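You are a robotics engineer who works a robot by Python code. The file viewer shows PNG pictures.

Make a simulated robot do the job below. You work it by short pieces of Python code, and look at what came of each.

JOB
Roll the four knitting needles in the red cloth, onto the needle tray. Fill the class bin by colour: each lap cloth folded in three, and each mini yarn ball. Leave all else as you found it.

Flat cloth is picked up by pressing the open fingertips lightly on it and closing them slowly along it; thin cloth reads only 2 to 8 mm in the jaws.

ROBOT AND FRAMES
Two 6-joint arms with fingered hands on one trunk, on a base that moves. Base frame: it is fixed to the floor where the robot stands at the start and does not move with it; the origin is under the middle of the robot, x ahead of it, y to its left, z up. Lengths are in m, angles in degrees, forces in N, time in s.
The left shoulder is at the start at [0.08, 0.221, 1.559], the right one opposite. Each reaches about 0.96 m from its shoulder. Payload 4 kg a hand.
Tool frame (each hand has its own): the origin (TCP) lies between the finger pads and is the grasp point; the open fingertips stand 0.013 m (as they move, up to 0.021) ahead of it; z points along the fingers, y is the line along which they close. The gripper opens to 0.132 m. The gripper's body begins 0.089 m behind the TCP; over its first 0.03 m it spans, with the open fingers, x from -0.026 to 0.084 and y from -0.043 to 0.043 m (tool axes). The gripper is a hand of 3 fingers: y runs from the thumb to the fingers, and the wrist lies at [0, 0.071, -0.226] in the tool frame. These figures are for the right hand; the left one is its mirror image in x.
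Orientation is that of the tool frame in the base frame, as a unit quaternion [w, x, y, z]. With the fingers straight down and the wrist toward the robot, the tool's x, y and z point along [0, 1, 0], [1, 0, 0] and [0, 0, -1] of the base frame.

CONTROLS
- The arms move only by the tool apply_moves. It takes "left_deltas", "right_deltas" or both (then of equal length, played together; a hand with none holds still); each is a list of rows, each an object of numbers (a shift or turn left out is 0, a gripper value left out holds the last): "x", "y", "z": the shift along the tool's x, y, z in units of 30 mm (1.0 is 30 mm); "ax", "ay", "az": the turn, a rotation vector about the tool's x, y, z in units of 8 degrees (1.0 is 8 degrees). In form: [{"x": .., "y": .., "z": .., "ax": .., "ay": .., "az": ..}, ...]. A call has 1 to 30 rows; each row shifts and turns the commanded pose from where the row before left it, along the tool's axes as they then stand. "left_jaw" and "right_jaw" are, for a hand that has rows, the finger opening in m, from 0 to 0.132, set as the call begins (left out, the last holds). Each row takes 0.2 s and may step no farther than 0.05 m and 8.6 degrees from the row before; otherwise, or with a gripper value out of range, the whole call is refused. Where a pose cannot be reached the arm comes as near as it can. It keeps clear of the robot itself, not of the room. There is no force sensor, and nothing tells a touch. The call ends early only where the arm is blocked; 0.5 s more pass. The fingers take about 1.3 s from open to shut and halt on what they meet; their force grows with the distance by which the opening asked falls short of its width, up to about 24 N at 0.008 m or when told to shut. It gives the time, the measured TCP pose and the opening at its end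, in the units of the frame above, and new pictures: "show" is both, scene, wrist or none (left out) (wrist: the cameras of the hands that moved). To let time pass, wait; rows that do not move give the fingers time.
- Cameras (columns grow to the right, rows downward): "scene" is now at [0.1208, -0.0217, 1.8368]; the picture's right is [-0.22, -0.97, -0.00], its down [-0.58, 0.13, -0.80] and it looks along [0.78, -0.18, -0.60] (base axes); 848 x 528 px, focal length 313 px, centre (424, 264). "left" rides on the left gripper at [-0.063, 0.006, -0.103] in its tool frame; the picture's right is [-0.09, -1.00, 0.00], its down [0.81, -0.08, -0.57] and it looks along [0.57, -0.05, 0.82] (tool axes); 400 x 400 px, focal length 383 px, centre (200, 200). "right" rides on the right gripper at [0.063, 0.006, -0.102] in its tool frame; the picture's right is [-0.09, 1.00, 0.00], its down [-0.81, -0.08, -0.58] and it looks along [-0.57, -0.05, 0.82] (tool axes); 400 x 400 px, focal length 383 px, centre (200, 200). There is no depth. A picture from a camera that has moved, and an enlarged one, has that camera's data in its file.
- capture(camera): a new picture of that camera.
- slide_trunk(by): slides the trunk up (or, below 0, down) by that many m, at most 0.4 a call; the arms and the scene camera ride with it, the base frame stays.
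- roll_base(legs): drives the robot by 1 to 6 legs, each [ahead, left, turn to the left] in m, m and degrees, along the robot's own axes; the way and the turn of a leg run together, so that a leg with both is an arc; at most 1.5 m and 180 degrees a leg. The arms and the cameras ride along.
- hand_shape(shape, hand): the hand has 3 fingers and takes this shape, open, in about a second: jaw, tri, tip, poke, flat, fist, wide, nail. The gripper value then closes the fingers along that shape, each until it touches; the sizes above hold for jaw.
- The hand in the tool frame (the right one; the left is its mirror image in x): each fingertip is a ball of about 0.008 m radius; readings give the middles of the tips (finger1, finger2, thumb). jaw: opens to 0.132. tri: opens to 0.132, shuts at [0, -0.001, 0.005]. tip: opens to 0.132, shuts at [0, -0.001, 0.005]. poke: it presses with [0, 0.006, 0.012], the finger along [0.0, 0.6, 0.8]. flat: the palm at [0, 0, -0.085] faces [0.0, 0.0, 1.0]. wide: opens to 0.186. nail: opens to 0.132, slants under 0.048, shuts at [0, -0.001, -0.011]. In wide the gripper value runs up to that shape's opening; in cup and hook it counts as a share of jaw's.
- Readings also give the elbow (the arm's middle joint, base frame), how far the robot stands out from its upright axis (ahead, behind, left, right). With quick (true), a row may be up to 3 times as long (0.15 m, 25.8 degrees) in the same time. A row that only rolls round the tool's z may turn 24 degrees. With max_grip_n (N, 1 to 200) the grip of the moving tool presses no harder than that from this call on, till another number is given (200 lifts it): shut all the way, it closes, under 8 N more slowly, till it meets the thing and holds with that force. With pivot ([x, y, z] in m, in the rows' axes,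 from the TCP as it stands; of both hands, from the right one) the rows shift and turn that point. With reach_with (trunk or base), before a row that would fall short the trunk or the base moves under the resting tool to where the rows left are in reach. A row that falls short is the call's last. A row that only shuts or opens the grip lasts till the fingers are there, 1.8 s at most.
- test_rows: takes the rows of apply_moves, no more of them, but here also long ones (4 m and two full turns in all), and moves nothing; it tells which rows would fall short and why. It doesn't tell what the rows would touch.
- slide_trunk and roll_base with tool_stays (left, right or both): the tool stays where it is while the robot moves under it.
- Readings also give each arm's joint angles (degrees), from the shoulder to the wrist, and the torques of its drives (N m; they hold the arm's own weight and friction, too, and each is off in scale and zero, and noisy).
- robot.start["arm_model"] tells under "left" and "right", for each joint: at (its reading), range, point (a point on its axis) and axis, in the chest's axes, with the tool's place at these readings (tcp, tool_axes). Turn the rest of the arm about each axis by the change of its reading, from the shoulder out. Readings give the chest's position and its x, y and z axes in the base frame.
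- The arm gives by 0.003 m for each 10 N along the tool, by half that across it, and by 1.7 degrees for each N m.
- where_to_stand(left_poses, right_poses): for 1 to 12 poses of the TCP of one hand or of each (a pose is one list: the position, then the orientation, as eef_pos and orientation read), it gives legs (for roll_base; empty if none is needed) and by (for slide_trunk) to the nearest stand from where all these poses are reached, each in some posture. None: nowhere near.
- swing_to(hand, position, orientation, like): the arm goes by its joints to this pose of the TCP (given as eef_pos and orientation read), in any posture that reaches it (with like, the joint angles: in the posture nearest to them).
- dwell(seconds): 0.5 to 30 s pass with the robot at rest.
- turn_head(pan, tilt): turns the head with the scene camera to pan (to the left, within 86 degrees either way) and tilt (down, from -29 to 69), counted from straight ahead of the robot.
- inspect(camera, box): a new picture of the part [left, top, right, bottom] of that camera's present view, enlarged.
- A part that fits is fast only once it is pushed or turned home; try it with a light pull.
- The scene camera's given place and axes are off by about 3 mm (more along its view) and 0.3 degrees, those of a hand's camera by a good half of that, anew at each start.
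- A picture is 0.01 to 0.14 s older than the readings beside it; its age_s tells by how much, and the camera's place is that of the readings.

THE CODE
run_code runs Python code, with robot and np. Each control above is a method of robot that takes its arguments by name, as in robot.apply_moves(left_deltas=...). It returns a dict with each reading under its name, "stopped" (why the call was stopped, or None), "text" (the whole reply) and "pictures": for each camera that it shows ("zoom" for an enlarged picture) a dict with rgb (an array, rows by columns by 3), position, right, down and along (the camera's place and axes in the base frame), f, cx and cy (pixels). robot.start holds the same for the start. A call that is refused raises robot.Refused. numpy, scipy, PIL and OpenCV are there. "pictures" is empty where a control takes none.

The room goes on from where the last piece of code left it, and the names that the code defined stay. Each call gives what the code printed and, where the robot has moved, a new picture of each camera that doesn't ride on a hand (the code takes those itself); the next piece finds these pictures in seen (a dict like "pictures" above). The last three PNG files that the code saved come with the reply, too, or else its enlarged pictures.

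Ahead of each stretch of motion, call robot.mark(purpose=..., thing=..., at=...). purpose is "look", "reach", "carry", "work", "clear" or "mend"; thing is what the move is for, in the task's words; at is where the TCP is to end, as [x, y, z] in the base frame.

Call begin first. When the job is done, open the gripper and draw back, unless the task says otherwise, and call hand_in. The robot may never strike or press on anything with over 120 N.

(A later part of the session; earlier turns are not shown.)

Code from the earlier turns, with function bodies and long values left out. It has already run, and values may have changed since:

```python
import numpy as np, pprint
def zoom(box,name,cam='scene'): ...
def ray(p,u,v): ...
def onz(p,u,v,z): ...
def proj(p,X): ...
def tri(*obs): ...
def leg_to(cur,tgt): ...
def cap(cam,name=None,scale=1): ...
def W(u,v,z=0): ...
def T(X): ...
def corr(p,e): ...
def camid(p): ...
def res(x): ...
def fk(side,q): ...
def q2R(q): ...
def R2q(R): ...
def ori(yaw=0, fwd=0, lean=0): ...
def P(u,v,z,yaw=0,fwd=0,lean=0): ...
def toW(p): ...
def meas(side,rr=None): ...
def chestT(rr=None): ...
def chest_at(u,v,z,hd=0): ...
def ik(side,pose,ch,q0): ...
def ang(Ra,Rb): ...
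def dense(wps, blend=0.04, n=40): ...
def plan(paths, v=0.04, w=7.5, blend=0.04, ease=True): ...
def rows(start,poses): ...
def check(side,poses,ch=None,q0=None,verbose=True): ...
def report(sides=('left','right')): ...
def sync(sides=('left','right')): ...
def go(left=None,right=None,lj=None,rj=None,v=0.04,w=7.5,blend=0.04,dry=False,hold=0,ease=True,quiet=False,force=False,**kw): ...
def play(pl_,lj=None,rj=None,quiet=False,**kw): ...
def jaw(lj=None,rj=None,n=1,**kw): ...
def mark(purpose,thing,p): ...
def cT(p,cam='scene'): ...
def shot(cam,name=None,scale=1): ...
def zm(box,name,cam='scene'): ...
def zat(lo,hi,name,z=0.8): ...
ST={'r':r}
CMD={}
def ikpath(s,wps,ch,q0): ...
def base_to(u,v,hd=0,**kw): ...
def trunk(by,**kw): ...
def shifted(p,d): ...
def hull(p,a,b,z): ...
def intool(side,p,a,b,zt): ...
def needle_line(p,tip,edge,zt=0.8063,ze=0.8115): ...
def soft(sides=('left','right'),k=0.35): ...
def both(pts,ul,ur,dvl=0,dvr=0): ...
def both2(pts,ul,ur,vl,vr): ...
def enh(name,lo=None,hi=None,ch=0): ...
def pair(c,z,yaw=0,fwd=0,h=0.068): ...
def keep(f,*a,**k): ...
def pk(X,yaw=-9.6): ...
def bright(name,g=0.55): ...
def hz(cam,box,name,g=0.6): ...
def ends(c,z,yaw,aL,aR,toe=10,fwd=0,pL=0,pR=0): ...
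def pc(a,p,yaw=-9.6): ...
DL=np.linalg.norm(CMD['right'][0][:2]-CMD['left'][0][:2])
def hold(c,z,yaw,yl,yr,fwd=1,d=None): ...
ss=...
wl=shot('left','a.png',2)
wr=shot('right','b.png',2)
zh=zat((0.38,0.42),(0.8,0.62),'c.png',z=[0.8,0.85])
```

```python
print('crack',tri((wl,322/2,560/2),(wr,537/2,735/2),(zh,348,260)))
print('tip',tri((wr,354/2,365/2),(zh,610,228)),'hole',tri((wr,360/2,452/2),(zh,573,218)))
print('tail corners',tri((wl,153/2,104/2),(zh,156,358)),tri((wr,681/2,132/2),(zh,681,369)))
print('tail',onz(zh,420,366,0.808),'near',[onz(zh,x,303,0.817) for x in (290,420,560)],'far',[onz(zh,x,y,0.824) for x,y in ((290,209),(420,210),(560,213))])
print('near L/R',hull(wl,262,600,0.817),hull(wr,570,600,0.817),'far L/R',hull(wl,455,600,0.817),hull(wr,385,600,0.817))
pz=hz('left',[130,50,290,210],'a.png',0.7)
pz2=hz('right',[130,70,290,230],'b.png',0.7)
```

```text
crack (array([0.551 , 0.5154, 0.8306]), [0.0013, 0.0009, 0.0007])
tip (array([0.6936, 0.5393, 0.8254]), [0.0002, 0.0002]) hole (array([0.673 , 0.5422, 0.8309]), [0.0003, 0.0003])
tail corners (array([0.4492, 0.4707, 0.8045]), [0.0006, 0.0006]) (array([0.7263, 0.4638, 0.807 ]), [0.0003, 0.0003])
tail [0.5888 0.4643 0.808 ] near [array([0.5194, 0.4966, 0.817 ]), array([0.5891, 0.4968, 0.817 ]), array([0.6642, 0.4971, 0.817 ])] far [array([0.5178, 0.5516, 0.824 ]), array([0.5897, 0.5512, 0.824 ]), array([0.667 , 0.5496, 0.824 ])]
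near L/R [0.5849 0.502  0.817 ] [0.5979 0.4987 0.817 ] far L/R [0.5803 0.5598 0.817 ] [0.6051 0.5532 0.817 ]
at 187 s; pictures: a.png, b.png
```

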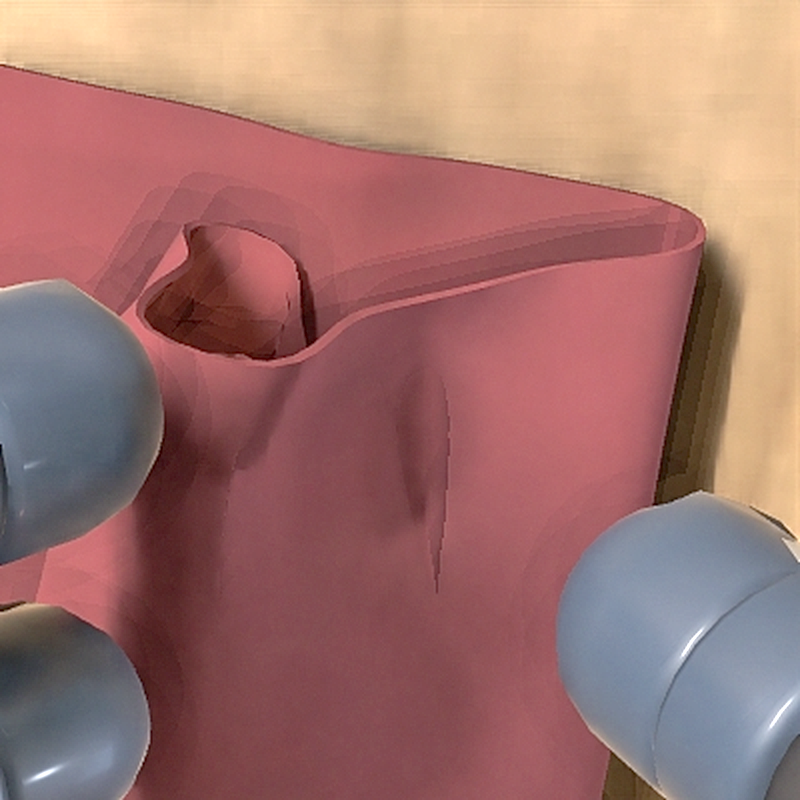

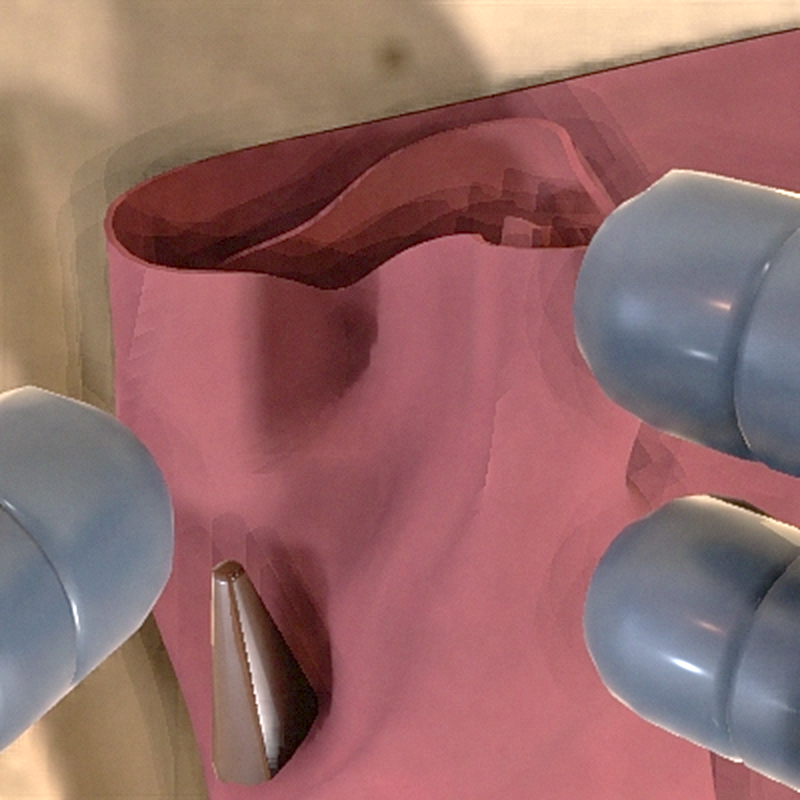

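```python
def at_tip(pt,R,local): return (np.array(pt,float)-R@np.array(local,float),R)
Rr=ori(172,15); TH50=[0,-0.0335,0.004]
g0=at_tip([0.712,0.540,0.85],Rr,TH50); g1=at_tip([0.706,0.540,0.8265],Rr,TH50)
print(g1[0])
soft()
mark('mend','poking needle tip',at_tip([0.68,0.541,0.8265],Rr,TH50))
go(right=[g0,g1],rj=0.05,v=0.01,w=5,blend=0.008)
wl=shot('left','a.png',2); wr=shot('right','b.png',2); bright('a.png',0.7); bright('b.png',0.7)
def tips(s):
    m=meas(s); return np.array([m[0]+m[1]@np.array(t) for t in ST['r'][s+'_fingertips']])
print(tips('right'))
```

```text
[0.7016 0.509  0.839 ]
  right: n=8 margin 10 at [  -9.   29.    0.   65.   -7.  -70. -162.] err 0.0001 jump 4 end [  -9.   29.    0.   61.   -8.  -67. -161.]
right: t=188.8 at [0.7022 0.5088 0.8375] off [ 0.5201 -0.1773 -1.5341] mm 0.2 deg gap 0.051 tips [[0.0122, 0.0324, 0.006], [-0.0112, 0.0333, 0.0048], [0.0005, -0.0342, 0.0045]]
[[0.7097 0.4746 0.8401]
 [0.6864 0.4773 0.8414]
 [0.7071 0.5403 0.8243]]
at 189 s; pictures: scene, a.png, b.png
```

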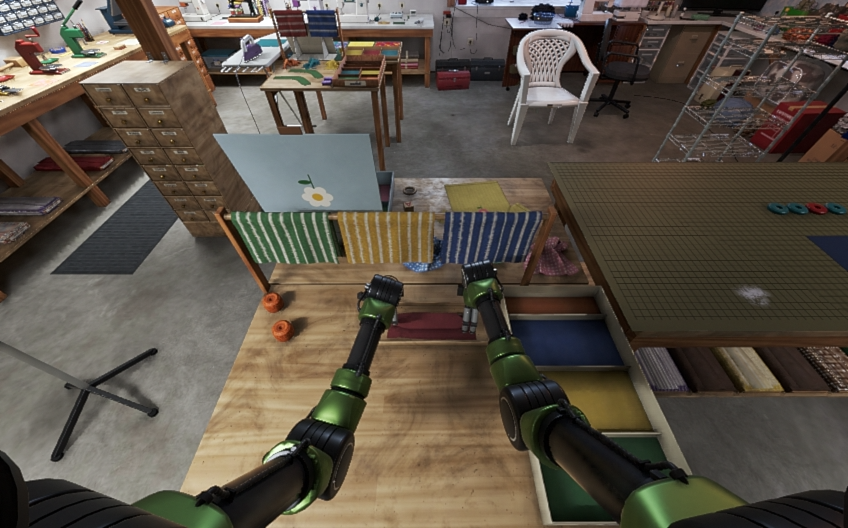

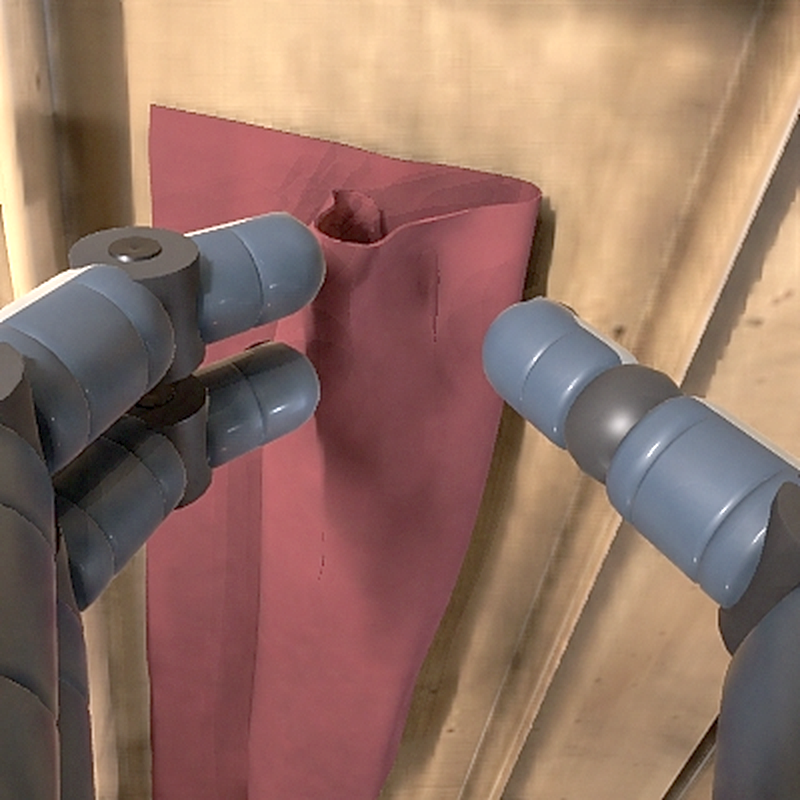

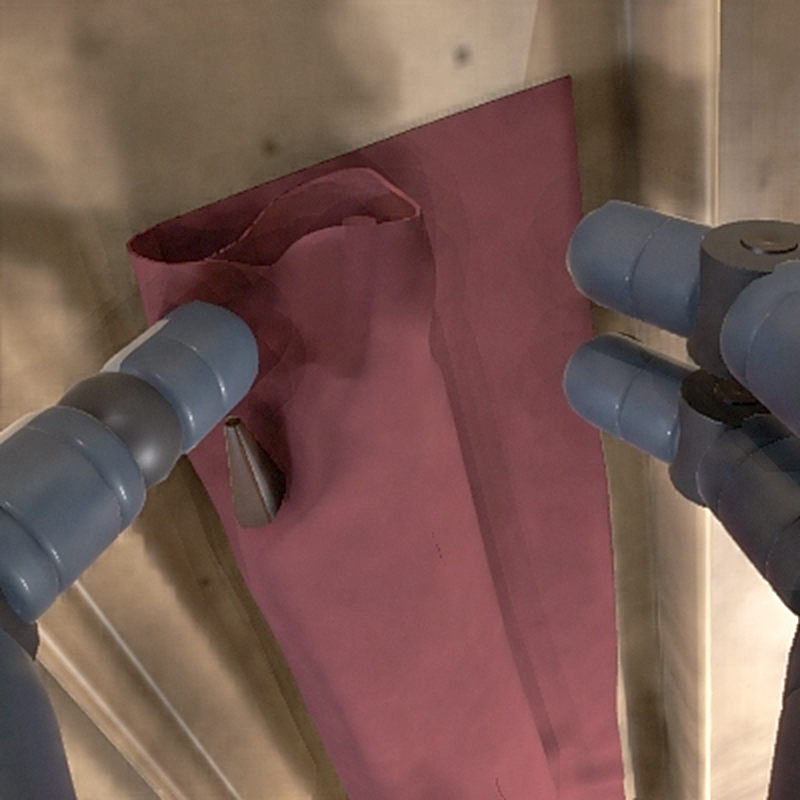

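```python
zh=zat((0.62,0.48),(0.76,0.58),'c.png',z=[0.8,0.85])
print([hull(wr,233,420,z) for z in (0.82,0.825)])
g2=(CMD['right'][0]+[-0.02,0.0,0.0015],CMD['right'][1])
go(right=[g2],v=0.004)
print(tips('right')[2])
wl=shot('left','a.png',2); wr=shot('right','b.png',2); bright('a.png',0.7); bright('b.png',0.7)
zh=zat((0.38,0.42),(0.8,0.62),'c.png',z=[0.8,0.85]); bright('c.png',0.7)
```

```text
[array([0.6895, 0.5411, 0.82  ]), array([0.6928, 0.5403, 0.825 ])]
  right: n=7 margin 11 at [  -9.   29.    0.   62.   -8.  -67. -161.] err 0.0000 jump 1 end [ -11.   29.    0.   61.   -9.  -67. -159.]
right: t=190.5 at [0.683  0.509  0.8396] off [ 1.3828  0.0558 -0.9341] mm 0.2 deg gap 0.0508 tips [[0.0122, 0.0324, 0.006], [-0.0112, 0.0333, 0.0048], [0.0005, -0.0342, 0.0045]]
[0.688  0.5405 0.8264]
at 192 s; pictures: scene, a.png, b.png, c.png
```

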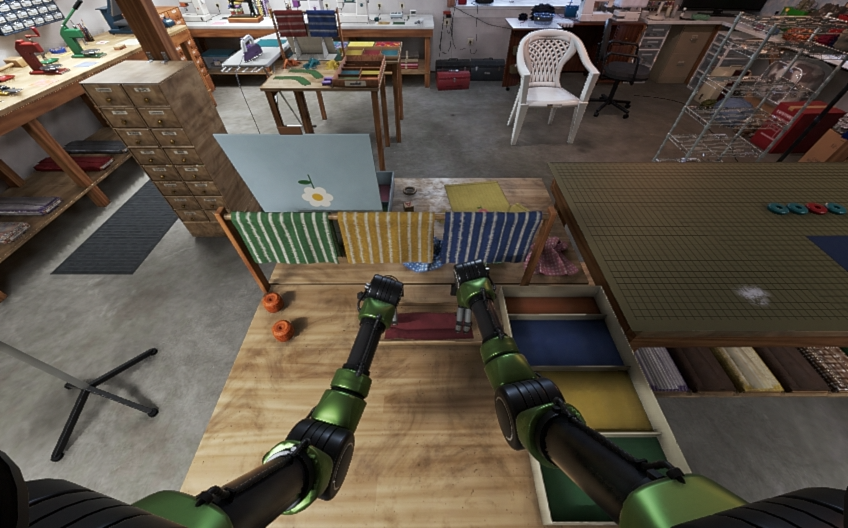

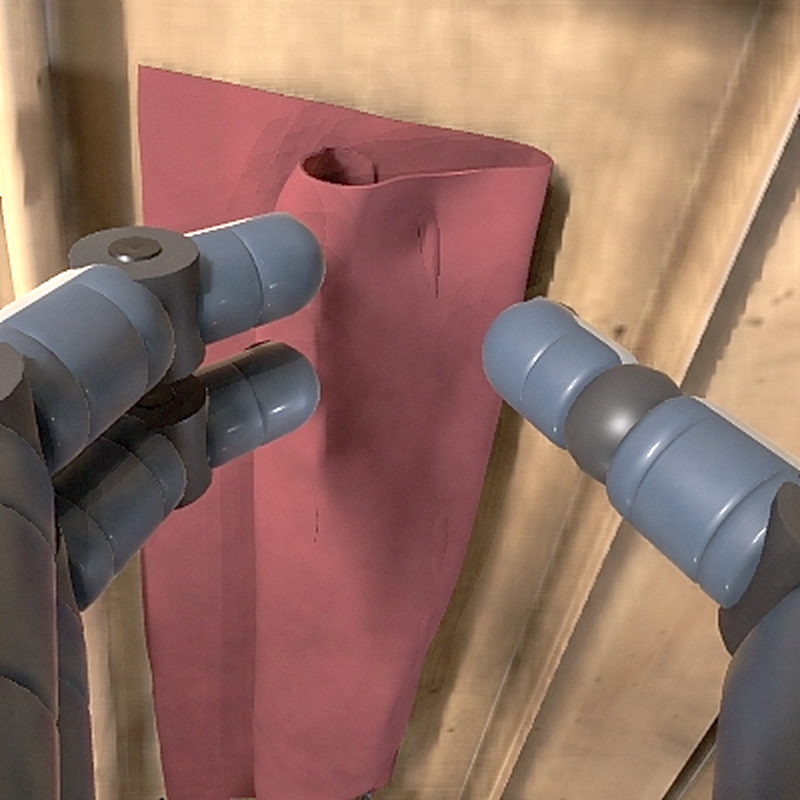

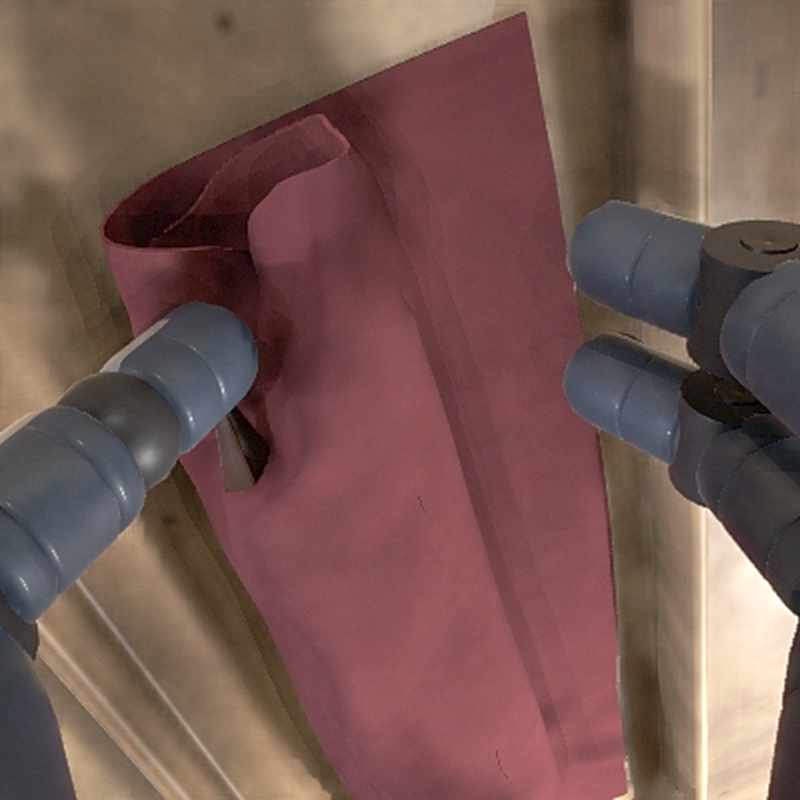

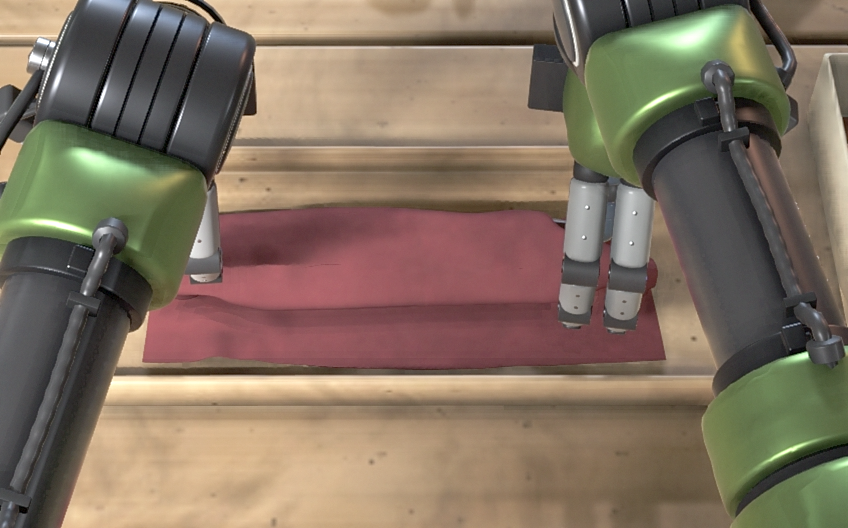

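```python
mark('mend','red cloth roll, held for the needle tip',P(0.53,0.511,0.837))
soft(['left'])
tq0=np.array(ST['r']['left_joint torques'])
go(left=[P(0.522,0.512,0.862,-178,0),P(0.528,0.511,0.85,-178,0)],lj=0.0,v=0.016,max_grip_n=200)
tq1=np.array(ST['r']['left_joint torques']); soft(['left'])
go(left=[P(0.528,0.511,0.8365,-178,0)],v=0.004)
print(tq1,ST['r']['left_joint torques'])
wl=shot('left','a.png',2); wr=shot('right','b.png',2); bright('a.png',0.7); bright('b.png',0.7)
```

```text
left: n=6 margin 15 at [ -15.   19.    0.   79.  -16.  -57. -157.] err 0.0002 jump 2 end [ -21.   23.    0.   72.  -17.  -58. -153.]
left: t=193.5 at [0.5271 0.5105 0.8489] off [-0.8569 -0.5339 -1.1   ] mm 0.1 deg gap 0.0002 tips [[-0.0127, 0.0032, 0.0044], [0.0118, 0.0034, 0.0039], [0.0003, -0.0015, 0.0017]]
  left: n=5 margin 19 at [ -20.   23.    0.   71.  -17.  -57. -153.] err 0.0001 jump 2 end [ -21.   23.    0.   69.  -18.  -55. -152.]
left: t=194.9 at [0.526  0.5116 0.8368] off [-2.0132  0.6293  0.3   ] mm 0.1 deg gap 0.0002 tips [[-0.0127, 0.0032, 0.0044], [0.0118, 0.0034, 0.0039], [0.0, -0.0005, 0.0007]]
[ 2.66 14.94 -0.67  4.8  -0.2   0.78  0.14] [2.69, 15.07, -0.06, 5.11, -0.34, 0.77, 0.17]
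at 195 s; pictures: scene, a.png, b.png
```

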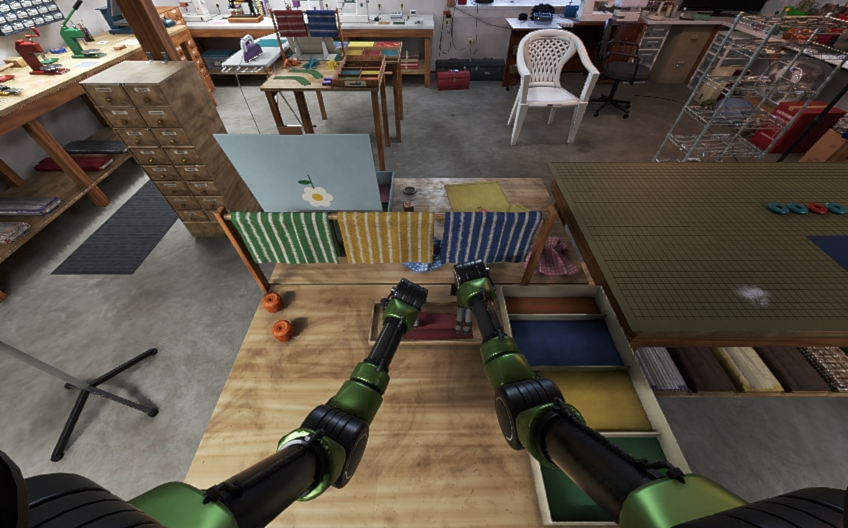

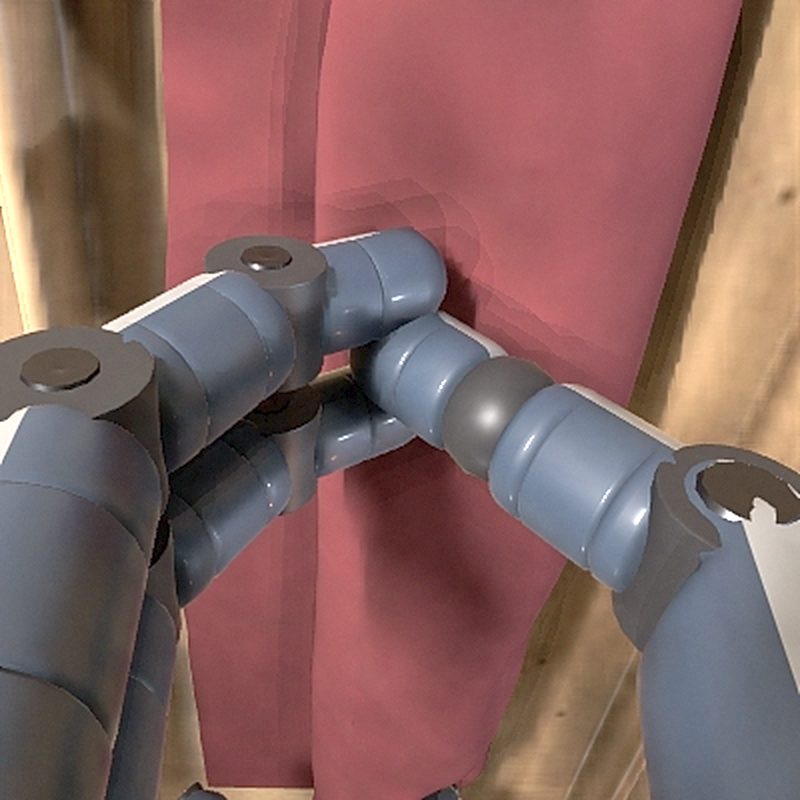

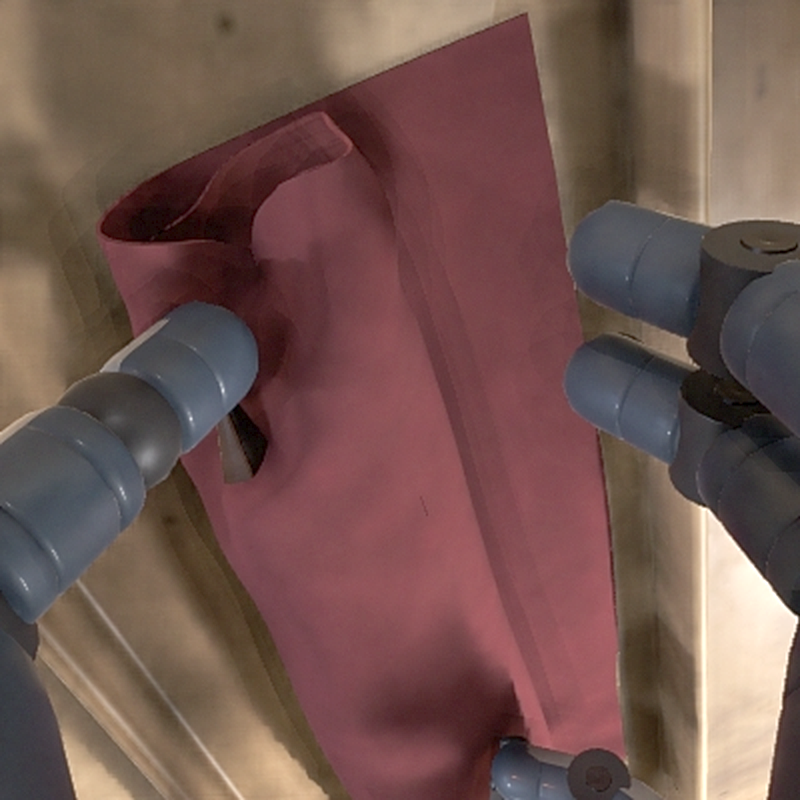

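```python
go(left=[P(0.528,0.511,0.834,-178,0)],v=0.004)
print(ST['r']['left_joint torques'])
mark('mend','poking needle tip',CMD['right'][0]+[-0.016,0,0.001])
go(right=[(CMD['right'][0]+[-0.016,0.0,0.001],CMD['right'][1])],v=0.003)
print(tips('right')[2],ST['r']['left_joint torques'])
wl=shot('left','a.png',2); wr=shot('right','b.png',2); bright('a.png',0.7); bright('b.png',0.7)
zh=zat((0.38,0.42),(0.8,0.62),'c.png',z=[0.8,0.85]); bright('c.png',0.7)
```

```text
left: n=1 margin 20 at [ -21.   23.    0.   69.  -18.  -55. -152.] err 0.0001 jump 2 end [ -21.   23.    0.   69.  -18.  -55. -152.]
left: t=195.6 at [0.5259 0.5115 0.834 ] off [-2.1256  0.5434  0.    ] mm 0.1 deg gap 0.0002 tips [[-0.0127, 0.0032, 0.0044], [0.0118, 0.0034, 0.0039], [0.0, -0.0005, 0.0007]]
[2.42, 15.94, 0.34, 4.87, -0.28, 0.78, 0.18]
  right: n=7 margin 13 at [ -11.   29.    0.   61.   -9.  -67. -159.] err 0.0000 jump 1 end [ -13.   30.    0.   60.   -9.  -67. -157.]
right: t=197.3 at [0.6677 0.5091 0.8401] off [ 2.0518  0.0837 -1.4341] mm 0.2 deg gap 0.0505 tips [[0.0122, 0.0324, 0.006], [-0.0112, 0.0333, 0.0048], [0.0005, -0.0342, 0.0045]]
[0.6726 0.5406 0.8269] [3.03, 15.93, 0.03, 5.12, -0.28, 0.75, 0.09]
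at 198 s; pictures: scene, a.png, b.png, c.png
```

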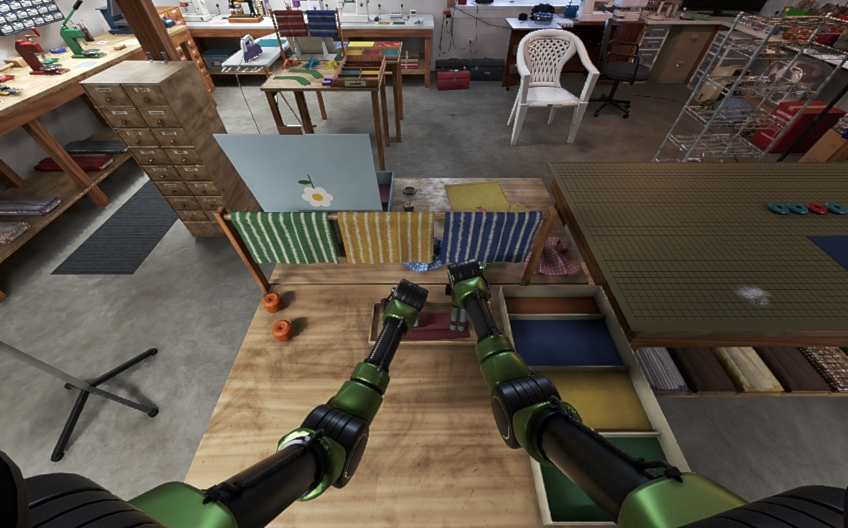

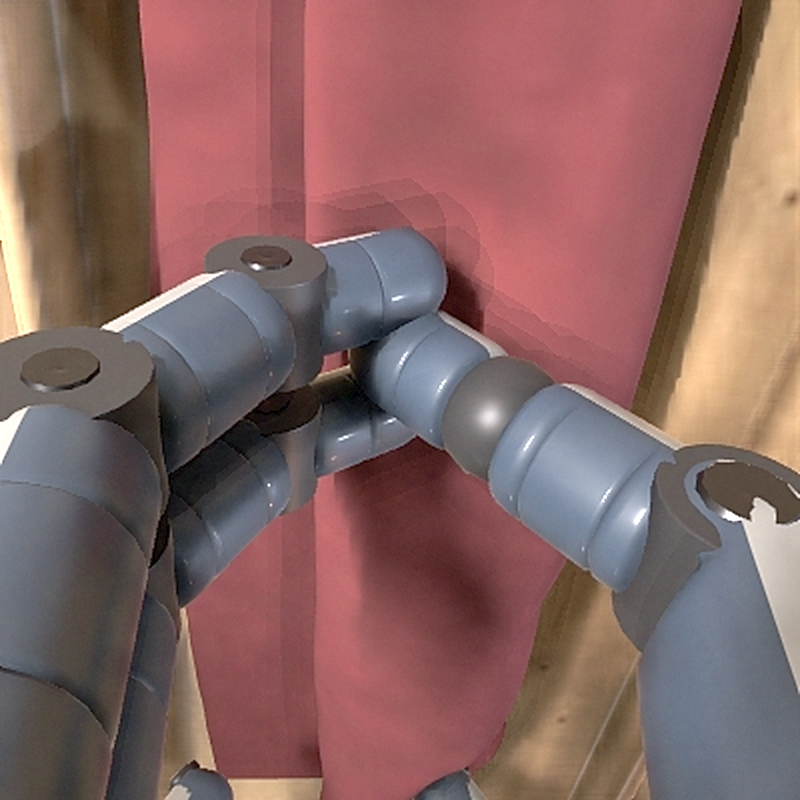

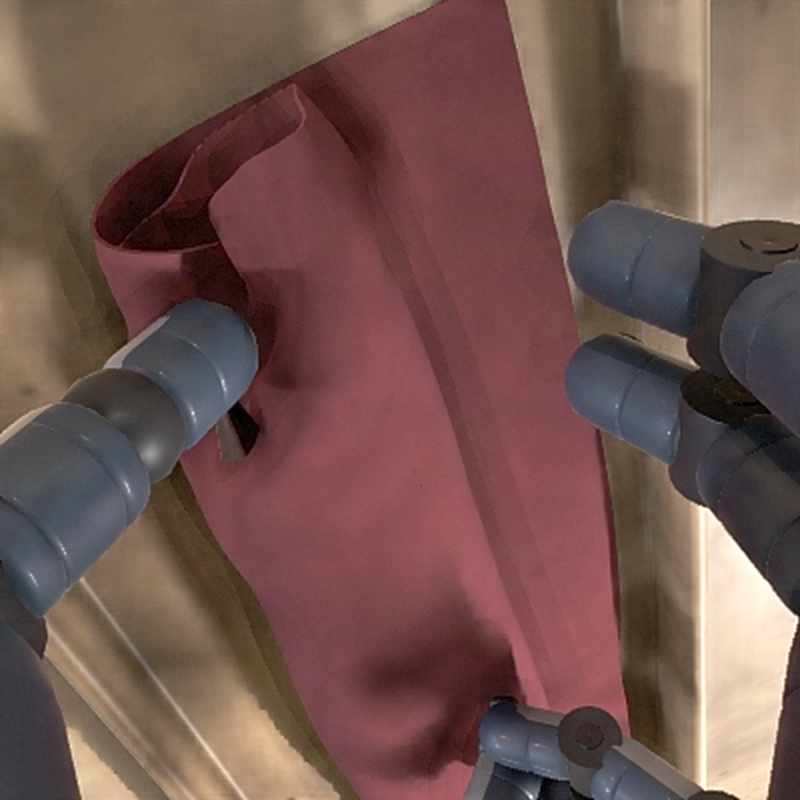

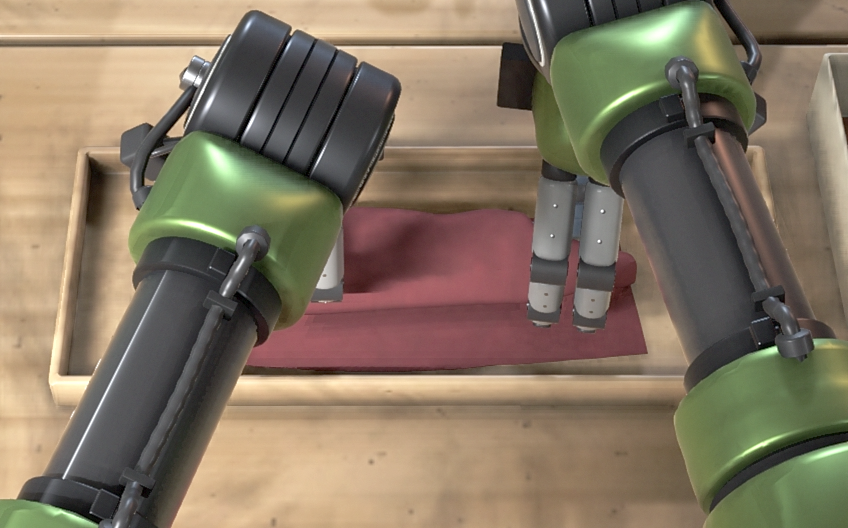

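```python
go(left=[P(0.528,0.511,0.831,-178,0)],v=0.004)
print(ST['r']['left_joint torques'])
go(right=[(CMD['right'][0]+[-0.013,0.0,0.002],CMD['right'][1])],v=0.003)
print(tips('right')[2],ST['r']['left_joint torques'])
wl=shot('left','a.png',2); wr=shot('right','b.png',2); bright('a.png',0.7); bright('b.png',0.7)
zh=zat((0.38,0.42),(0.8,0.62),'c.png',z=[0.8,0.85]); bright('c.png',0.7)
```

```text
left: n=1 margin 20 at [ -21.   23.    0.   68.  -18.  -54. -152.] err 0.0002 jump 2 end [ -21.   23.    0.   68.  -18.  -54. -152.]
left: t=198.3 at [0.5271 0.5122 0.8309] off [-0.9295  1.1909 -0.1   ] mm 0.1 deg gap 0.0002 tips [[-0.0124, 0.0018, 0.0046], [0.0118, 0.0034, 0.0039], [0.0, -0.0005, 0.0007]]
[2.58, 15.02, 0.0, 4.86, -0.29, 0.61, 0.23]
  right: n=6 margin 15 at [ -13.   30.    0.   60.   -9.  -67. -157.] err 0.0000 jump 1 end [ -14.   31.    0.   59.  -10.  -67. -156.]
right: t=199.9 at [0.6547 0.5079 0.8423] off [ 2.0798 -1.1112 -1.2341] mm 0.3 deg gap 0.051 tips [[0.0122, 0.0324, 0.006], [-0.0112, 0.0333, 0.0048], [0.0005, -0.0342, 0.0045]]
[0.6597 0.5394 0.8292] [2.58, 13.73, -0.38, 4.63, -0.18, 0.35, 0.23]
at 200 s; pictures: scene, a.png, b.png, c.png
```

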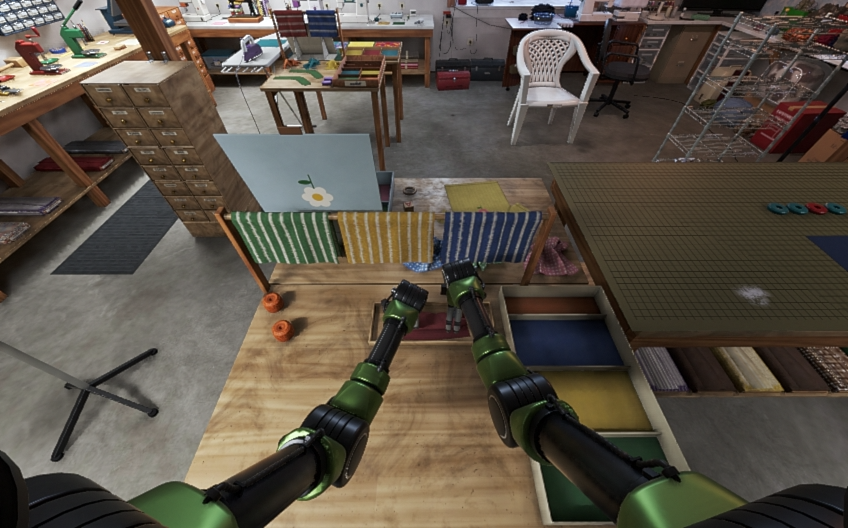

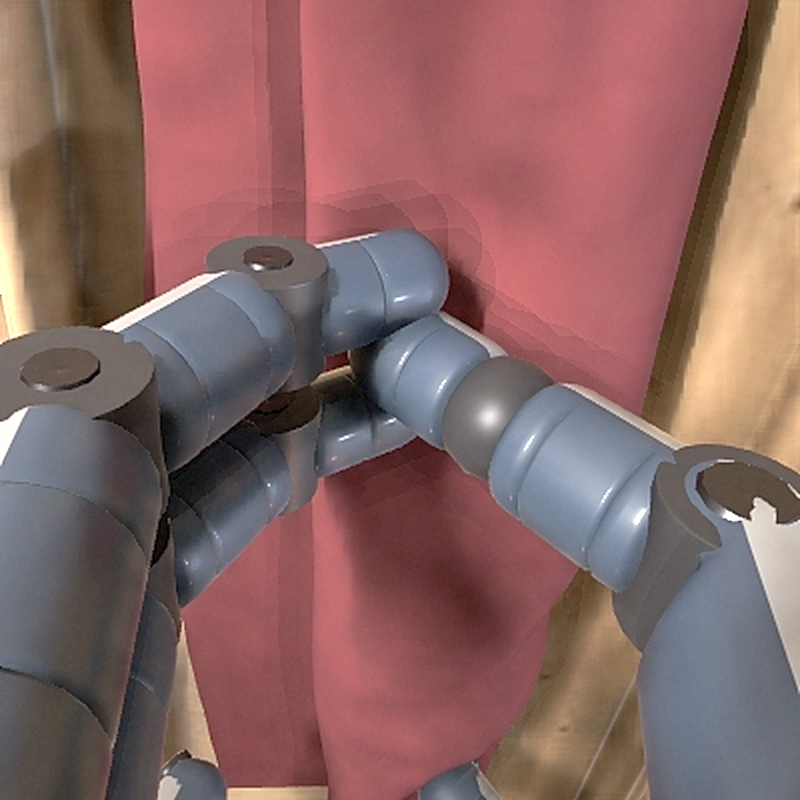

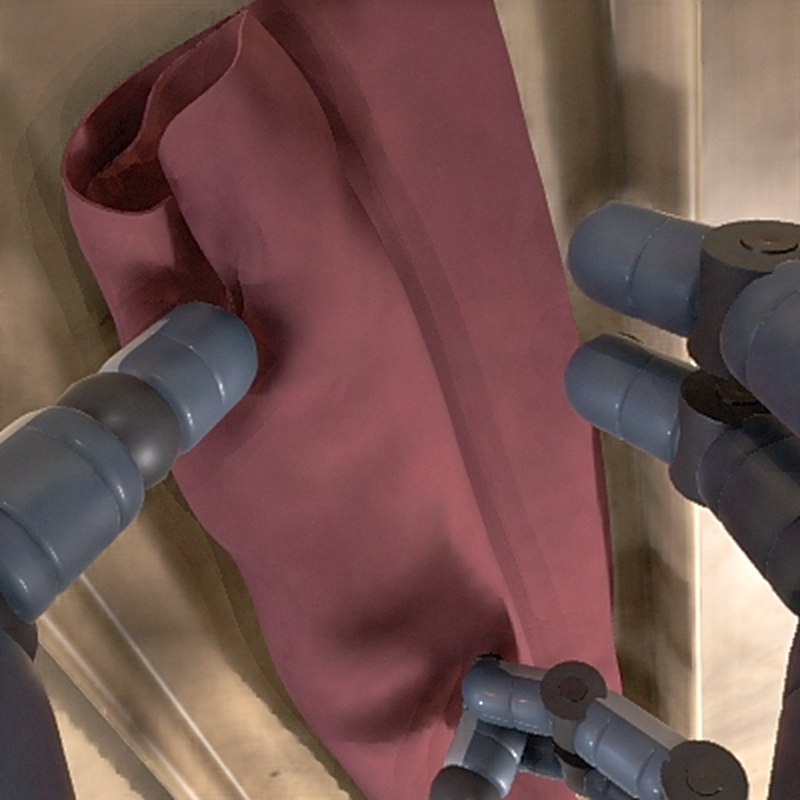

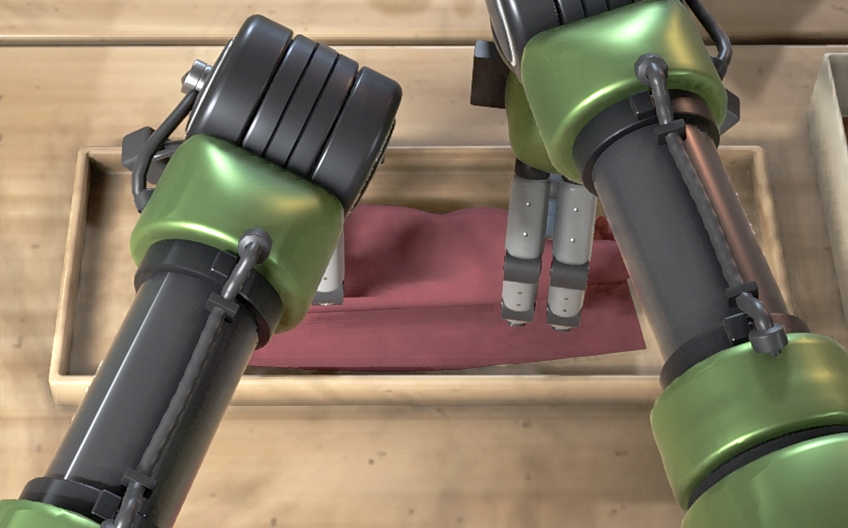

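```python
soft()
mark('reach','red cloth roll',P(0.645,0.54,0.86))
go(left=[P(0.527,0.513,0.85,-178,0),P(0.51,0.54,0.868,-178,0)],right=[(CMD['right'][0]+[0.008,0.001,0.02],CMD['right'][1]),P(0.655,0.535,0.87,176,4)],v=0.01,w=4,blend=0.008)
wl=shot('left','a.png',2); wr=shot('right','b.png',2); bright('a.png',0.7); bright('b.png',0.7)
zh=zat((0.38,0.42),(0.8,0.62),'c.png',z=[0.8,0.85]); bright('c.png',0.7)
```

```text
left: n=7 margin 15 at [ -18.   26.    0.   69.  -15.  -58. -157.] err 0.0001 jump 1 end [ -18.   26.    0.   69.  -15.  -58. -157.]
  right: n=7 margin 13 at [ -15.   27.    0.   69.  -12.  -62. -159.] err 0.0001 jump 2 end [ -15.   27.    0.   69.  -12.  -62. -159.]
left: t=201.7 at [0.5102 0.5386 0.8678] off [ 0.2089 -1.4475 -0.2   ] mm 0.1 deg gap 0.0002 tips [[-0.0121, 0.0024, 0.0037], [0.012, 0.0035, 0.0037], [0.0, -0.0005, 0.0007]]
right: t=201.7 at [0.6546 0.5358 0.87  ] off [-0.3826  0.8296  0.    ] mm 0.2 deg gap 0.051 tips [[0.0122, 0.0324, 0.006], [-0.0112, 0.0333, 0.0048], [0.0005, -0.0342, 0.0045]]
at 202 s; pictures: scene, a.png, b.png, c.png
```

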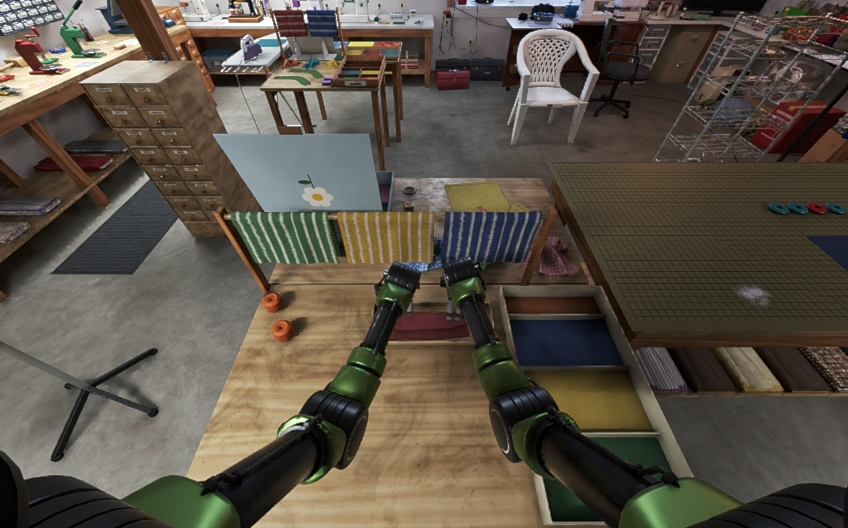

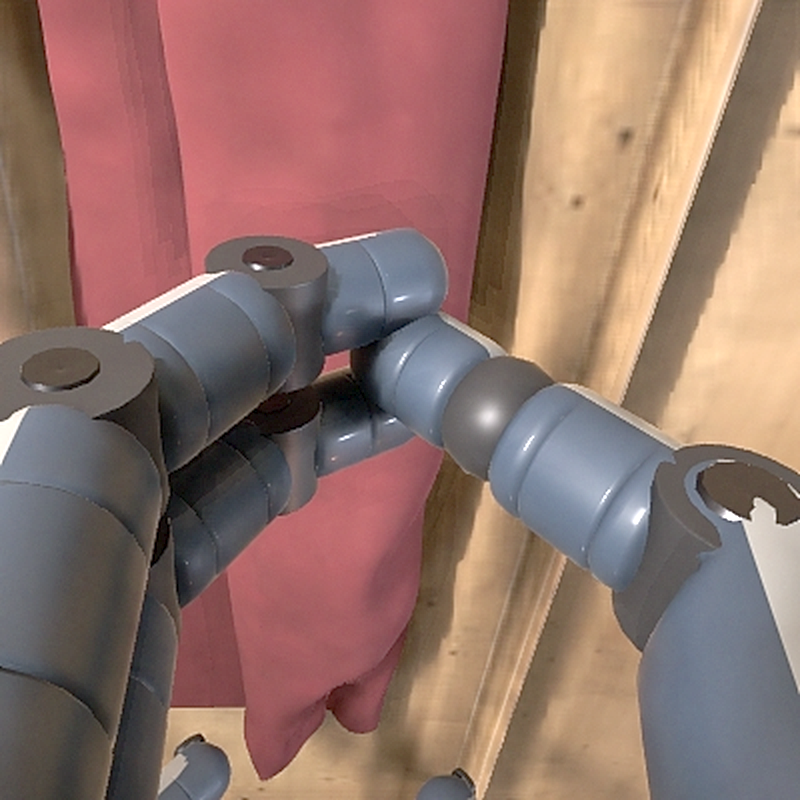

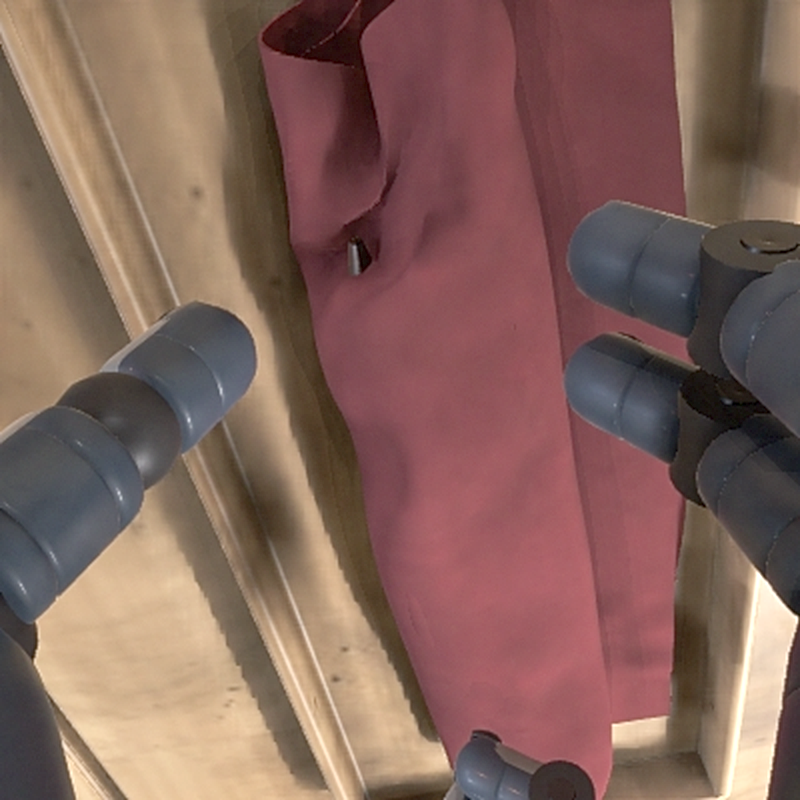

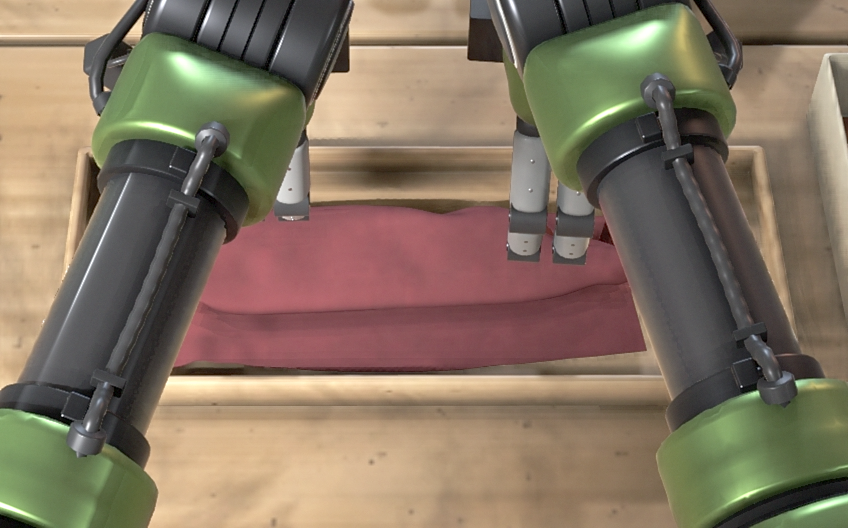

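```python
Rl=ori(-177,15); Rr=ori(175,15)
def th(v,z): return at_tip([0.505,v,z],Rl,TH50),at_tip([0.63,v+0.003,z],Rr,TH50)
soft()
mark('work','red cloth roll',th(0.48,0.8275)[1])
ss=[th(0.541,0.85),th(0.539,0.8275)]
go(left=[s[0] for s in ss],right=[s[1] for s in ss],lj=0.05,v=[0.01,0.005],w=4,blend=0.005)
print(tips('left')[2],tips('right')[2],ST['r']['left_joint torques'],ST['r']['right_joint torques'])
wl=shot('left','a.png',2); wr=shot('right','b.png',2); bright('a.png',0.7); bright('b.png',0.7)
```

```text
left: n=10 margin 13 at [ -16.   32.    0.   61.   -9.  -69. -159.] err 0.0000 jump 3 end [ -16.   32.    0.   57.   -9.  -65. -159.]
  right: n=10 margin 13 at [ -15.   28.    0.   68.  -12.  -63. -159.] err 0.0002 jump 2 end [ -16.   32.    0.   56.  -10.  -65. -156.]
left: t=204.2 at [0.5055 0.5086 0.8422] off [-1.1316  0.8916  2.1659] mm 0.7 deg gap 0.0486 tips [[-0.0117, 0.0329, 0.0057], [0.0121, 0.0325, 0.005], [-0.0001, -0.0331, 0.0037]]
right: t=204.2 at [0.6258 0.513  0.8425] off [-1.5193  2.2514  2.4659] mm 0.4 deg gap 0.0481 tips [[0.0122, 0.0324, 0.006], [-0.0112, 0.0333, 0.0048], [-0.0002, -0.0303, 0.0029]]
[0.5038 0.5397 0.8304] [0.628  0.5415 0.832 ] [2.48, 15.28, -0.02, 4.65, -0.15, 0.43, 0.18] [-0.37, 21.77, -0.57, 6.69, -0.22, 0.06, -0.11]
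at 204 s; pictures: scene, a.png, b.png
```

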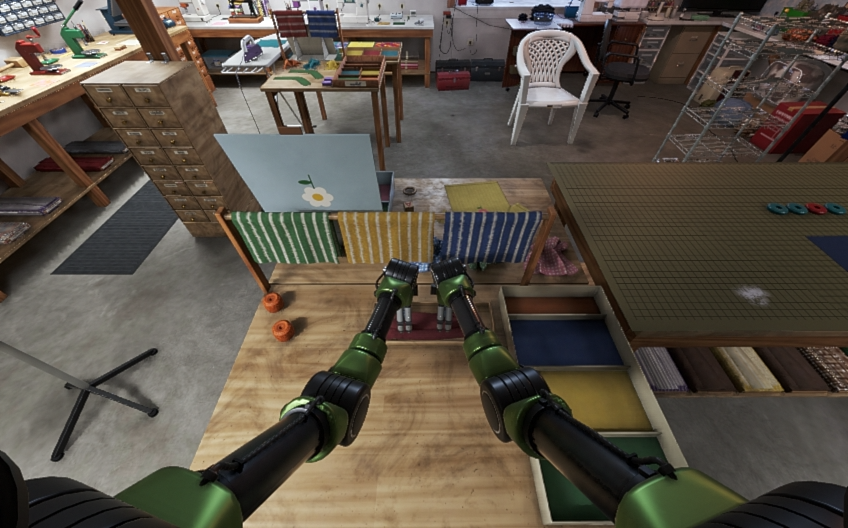

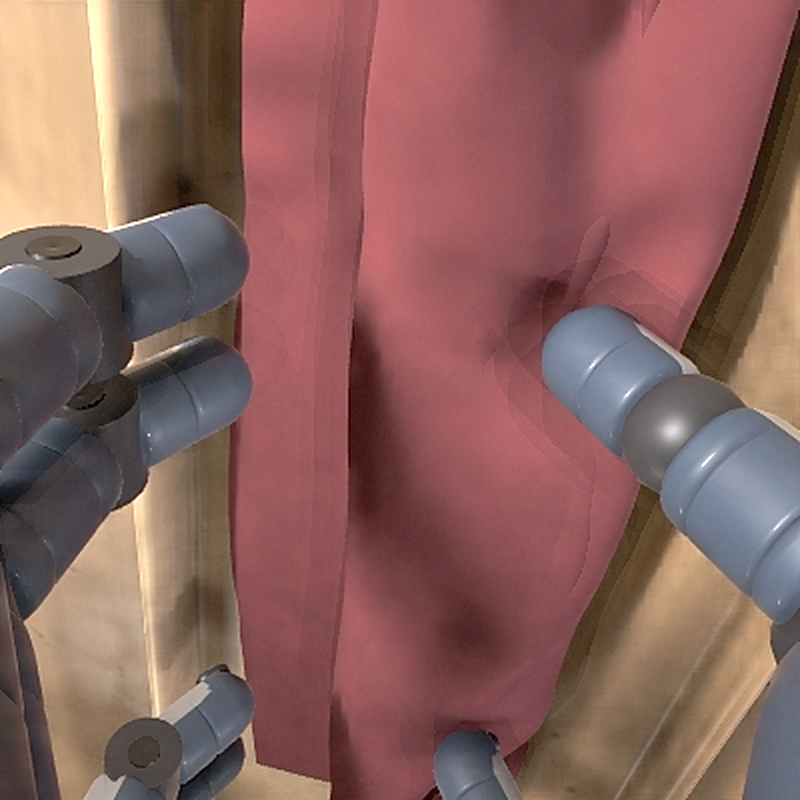

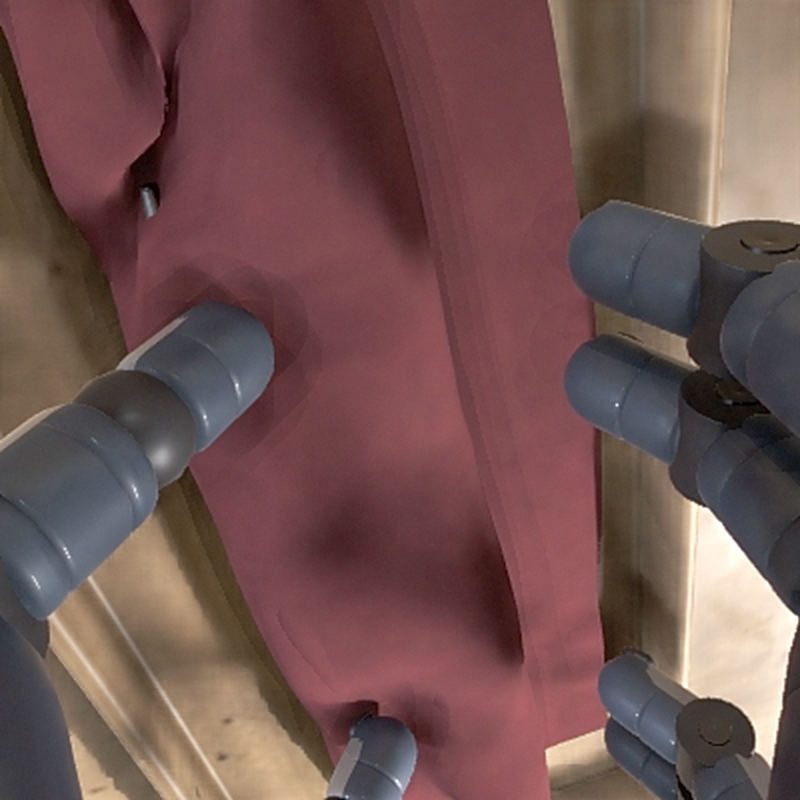

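```python
ss=[th(0.535,0.8292),th(0.514,0.8285)]
go(left=[s[0] for s in ss],right=[s[1] for s in ss],v=0.005,blend=0.003)
print(tips('left')[2],tips('right')[2],ST['r']['left_joint torques'],ST['r']['right_joint torques'])
wl=shot('left','a.png',2); wr=shot('right','b.png',2); bright('a.png',0.7); bright('b.png',0.7)
zh=zat((0.38,0.42),(0.8,0.62),'c.png',z=[0.8,0.85]); bright('c.png',0.7)
```

```text
left: n=7 margin 13 at [ -16.   31.    0.   58.   -9.  -66. -159.] err 0.0001 jump 2 end [ -17.   27.    0.   65.   -9.  -69. -158.]
  right: n=7 margin 16 at [ -17.   31.    0.   58.  -10.  -66. -156.] err 0.0001 jump 2 end [ -17.   28.    0.   64.  -10.  -69. -156.]
left: t=206.3 at [0.5061 0.4832 0.8424] off [-0.5855  0.4963  1.3659] mm 0.3 deg gap 0.0493 tips [[-0.0117, 0.0329, 0.0057], [0.0121, 0.0325, 0.005], [0.0002, -0.0334, 0.0047]]
right: t=206.3 at [0.6252 0.4885 0.843 ] off [-2.0701  2.7086  1.9659] mm 0.5 deg gap 0.0503 tips [[0.0122, 0.0324, 0.006], [-0.0112, 0.0333, 0.0048], [-0.0003, -0.034, 0.0038]]
[0.5046 0.5143 0.8293] [0.6277 0.5203 0.8307] [2.46, 15.68, -0.02, 5.89, -0.14, 0.16, 0.17] [-0.63, 22.53, -0.83, 7.05, 0.05, -0.19, -0.03]
at 207 s; pictures: scene, a.png, b.png, c.png
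```

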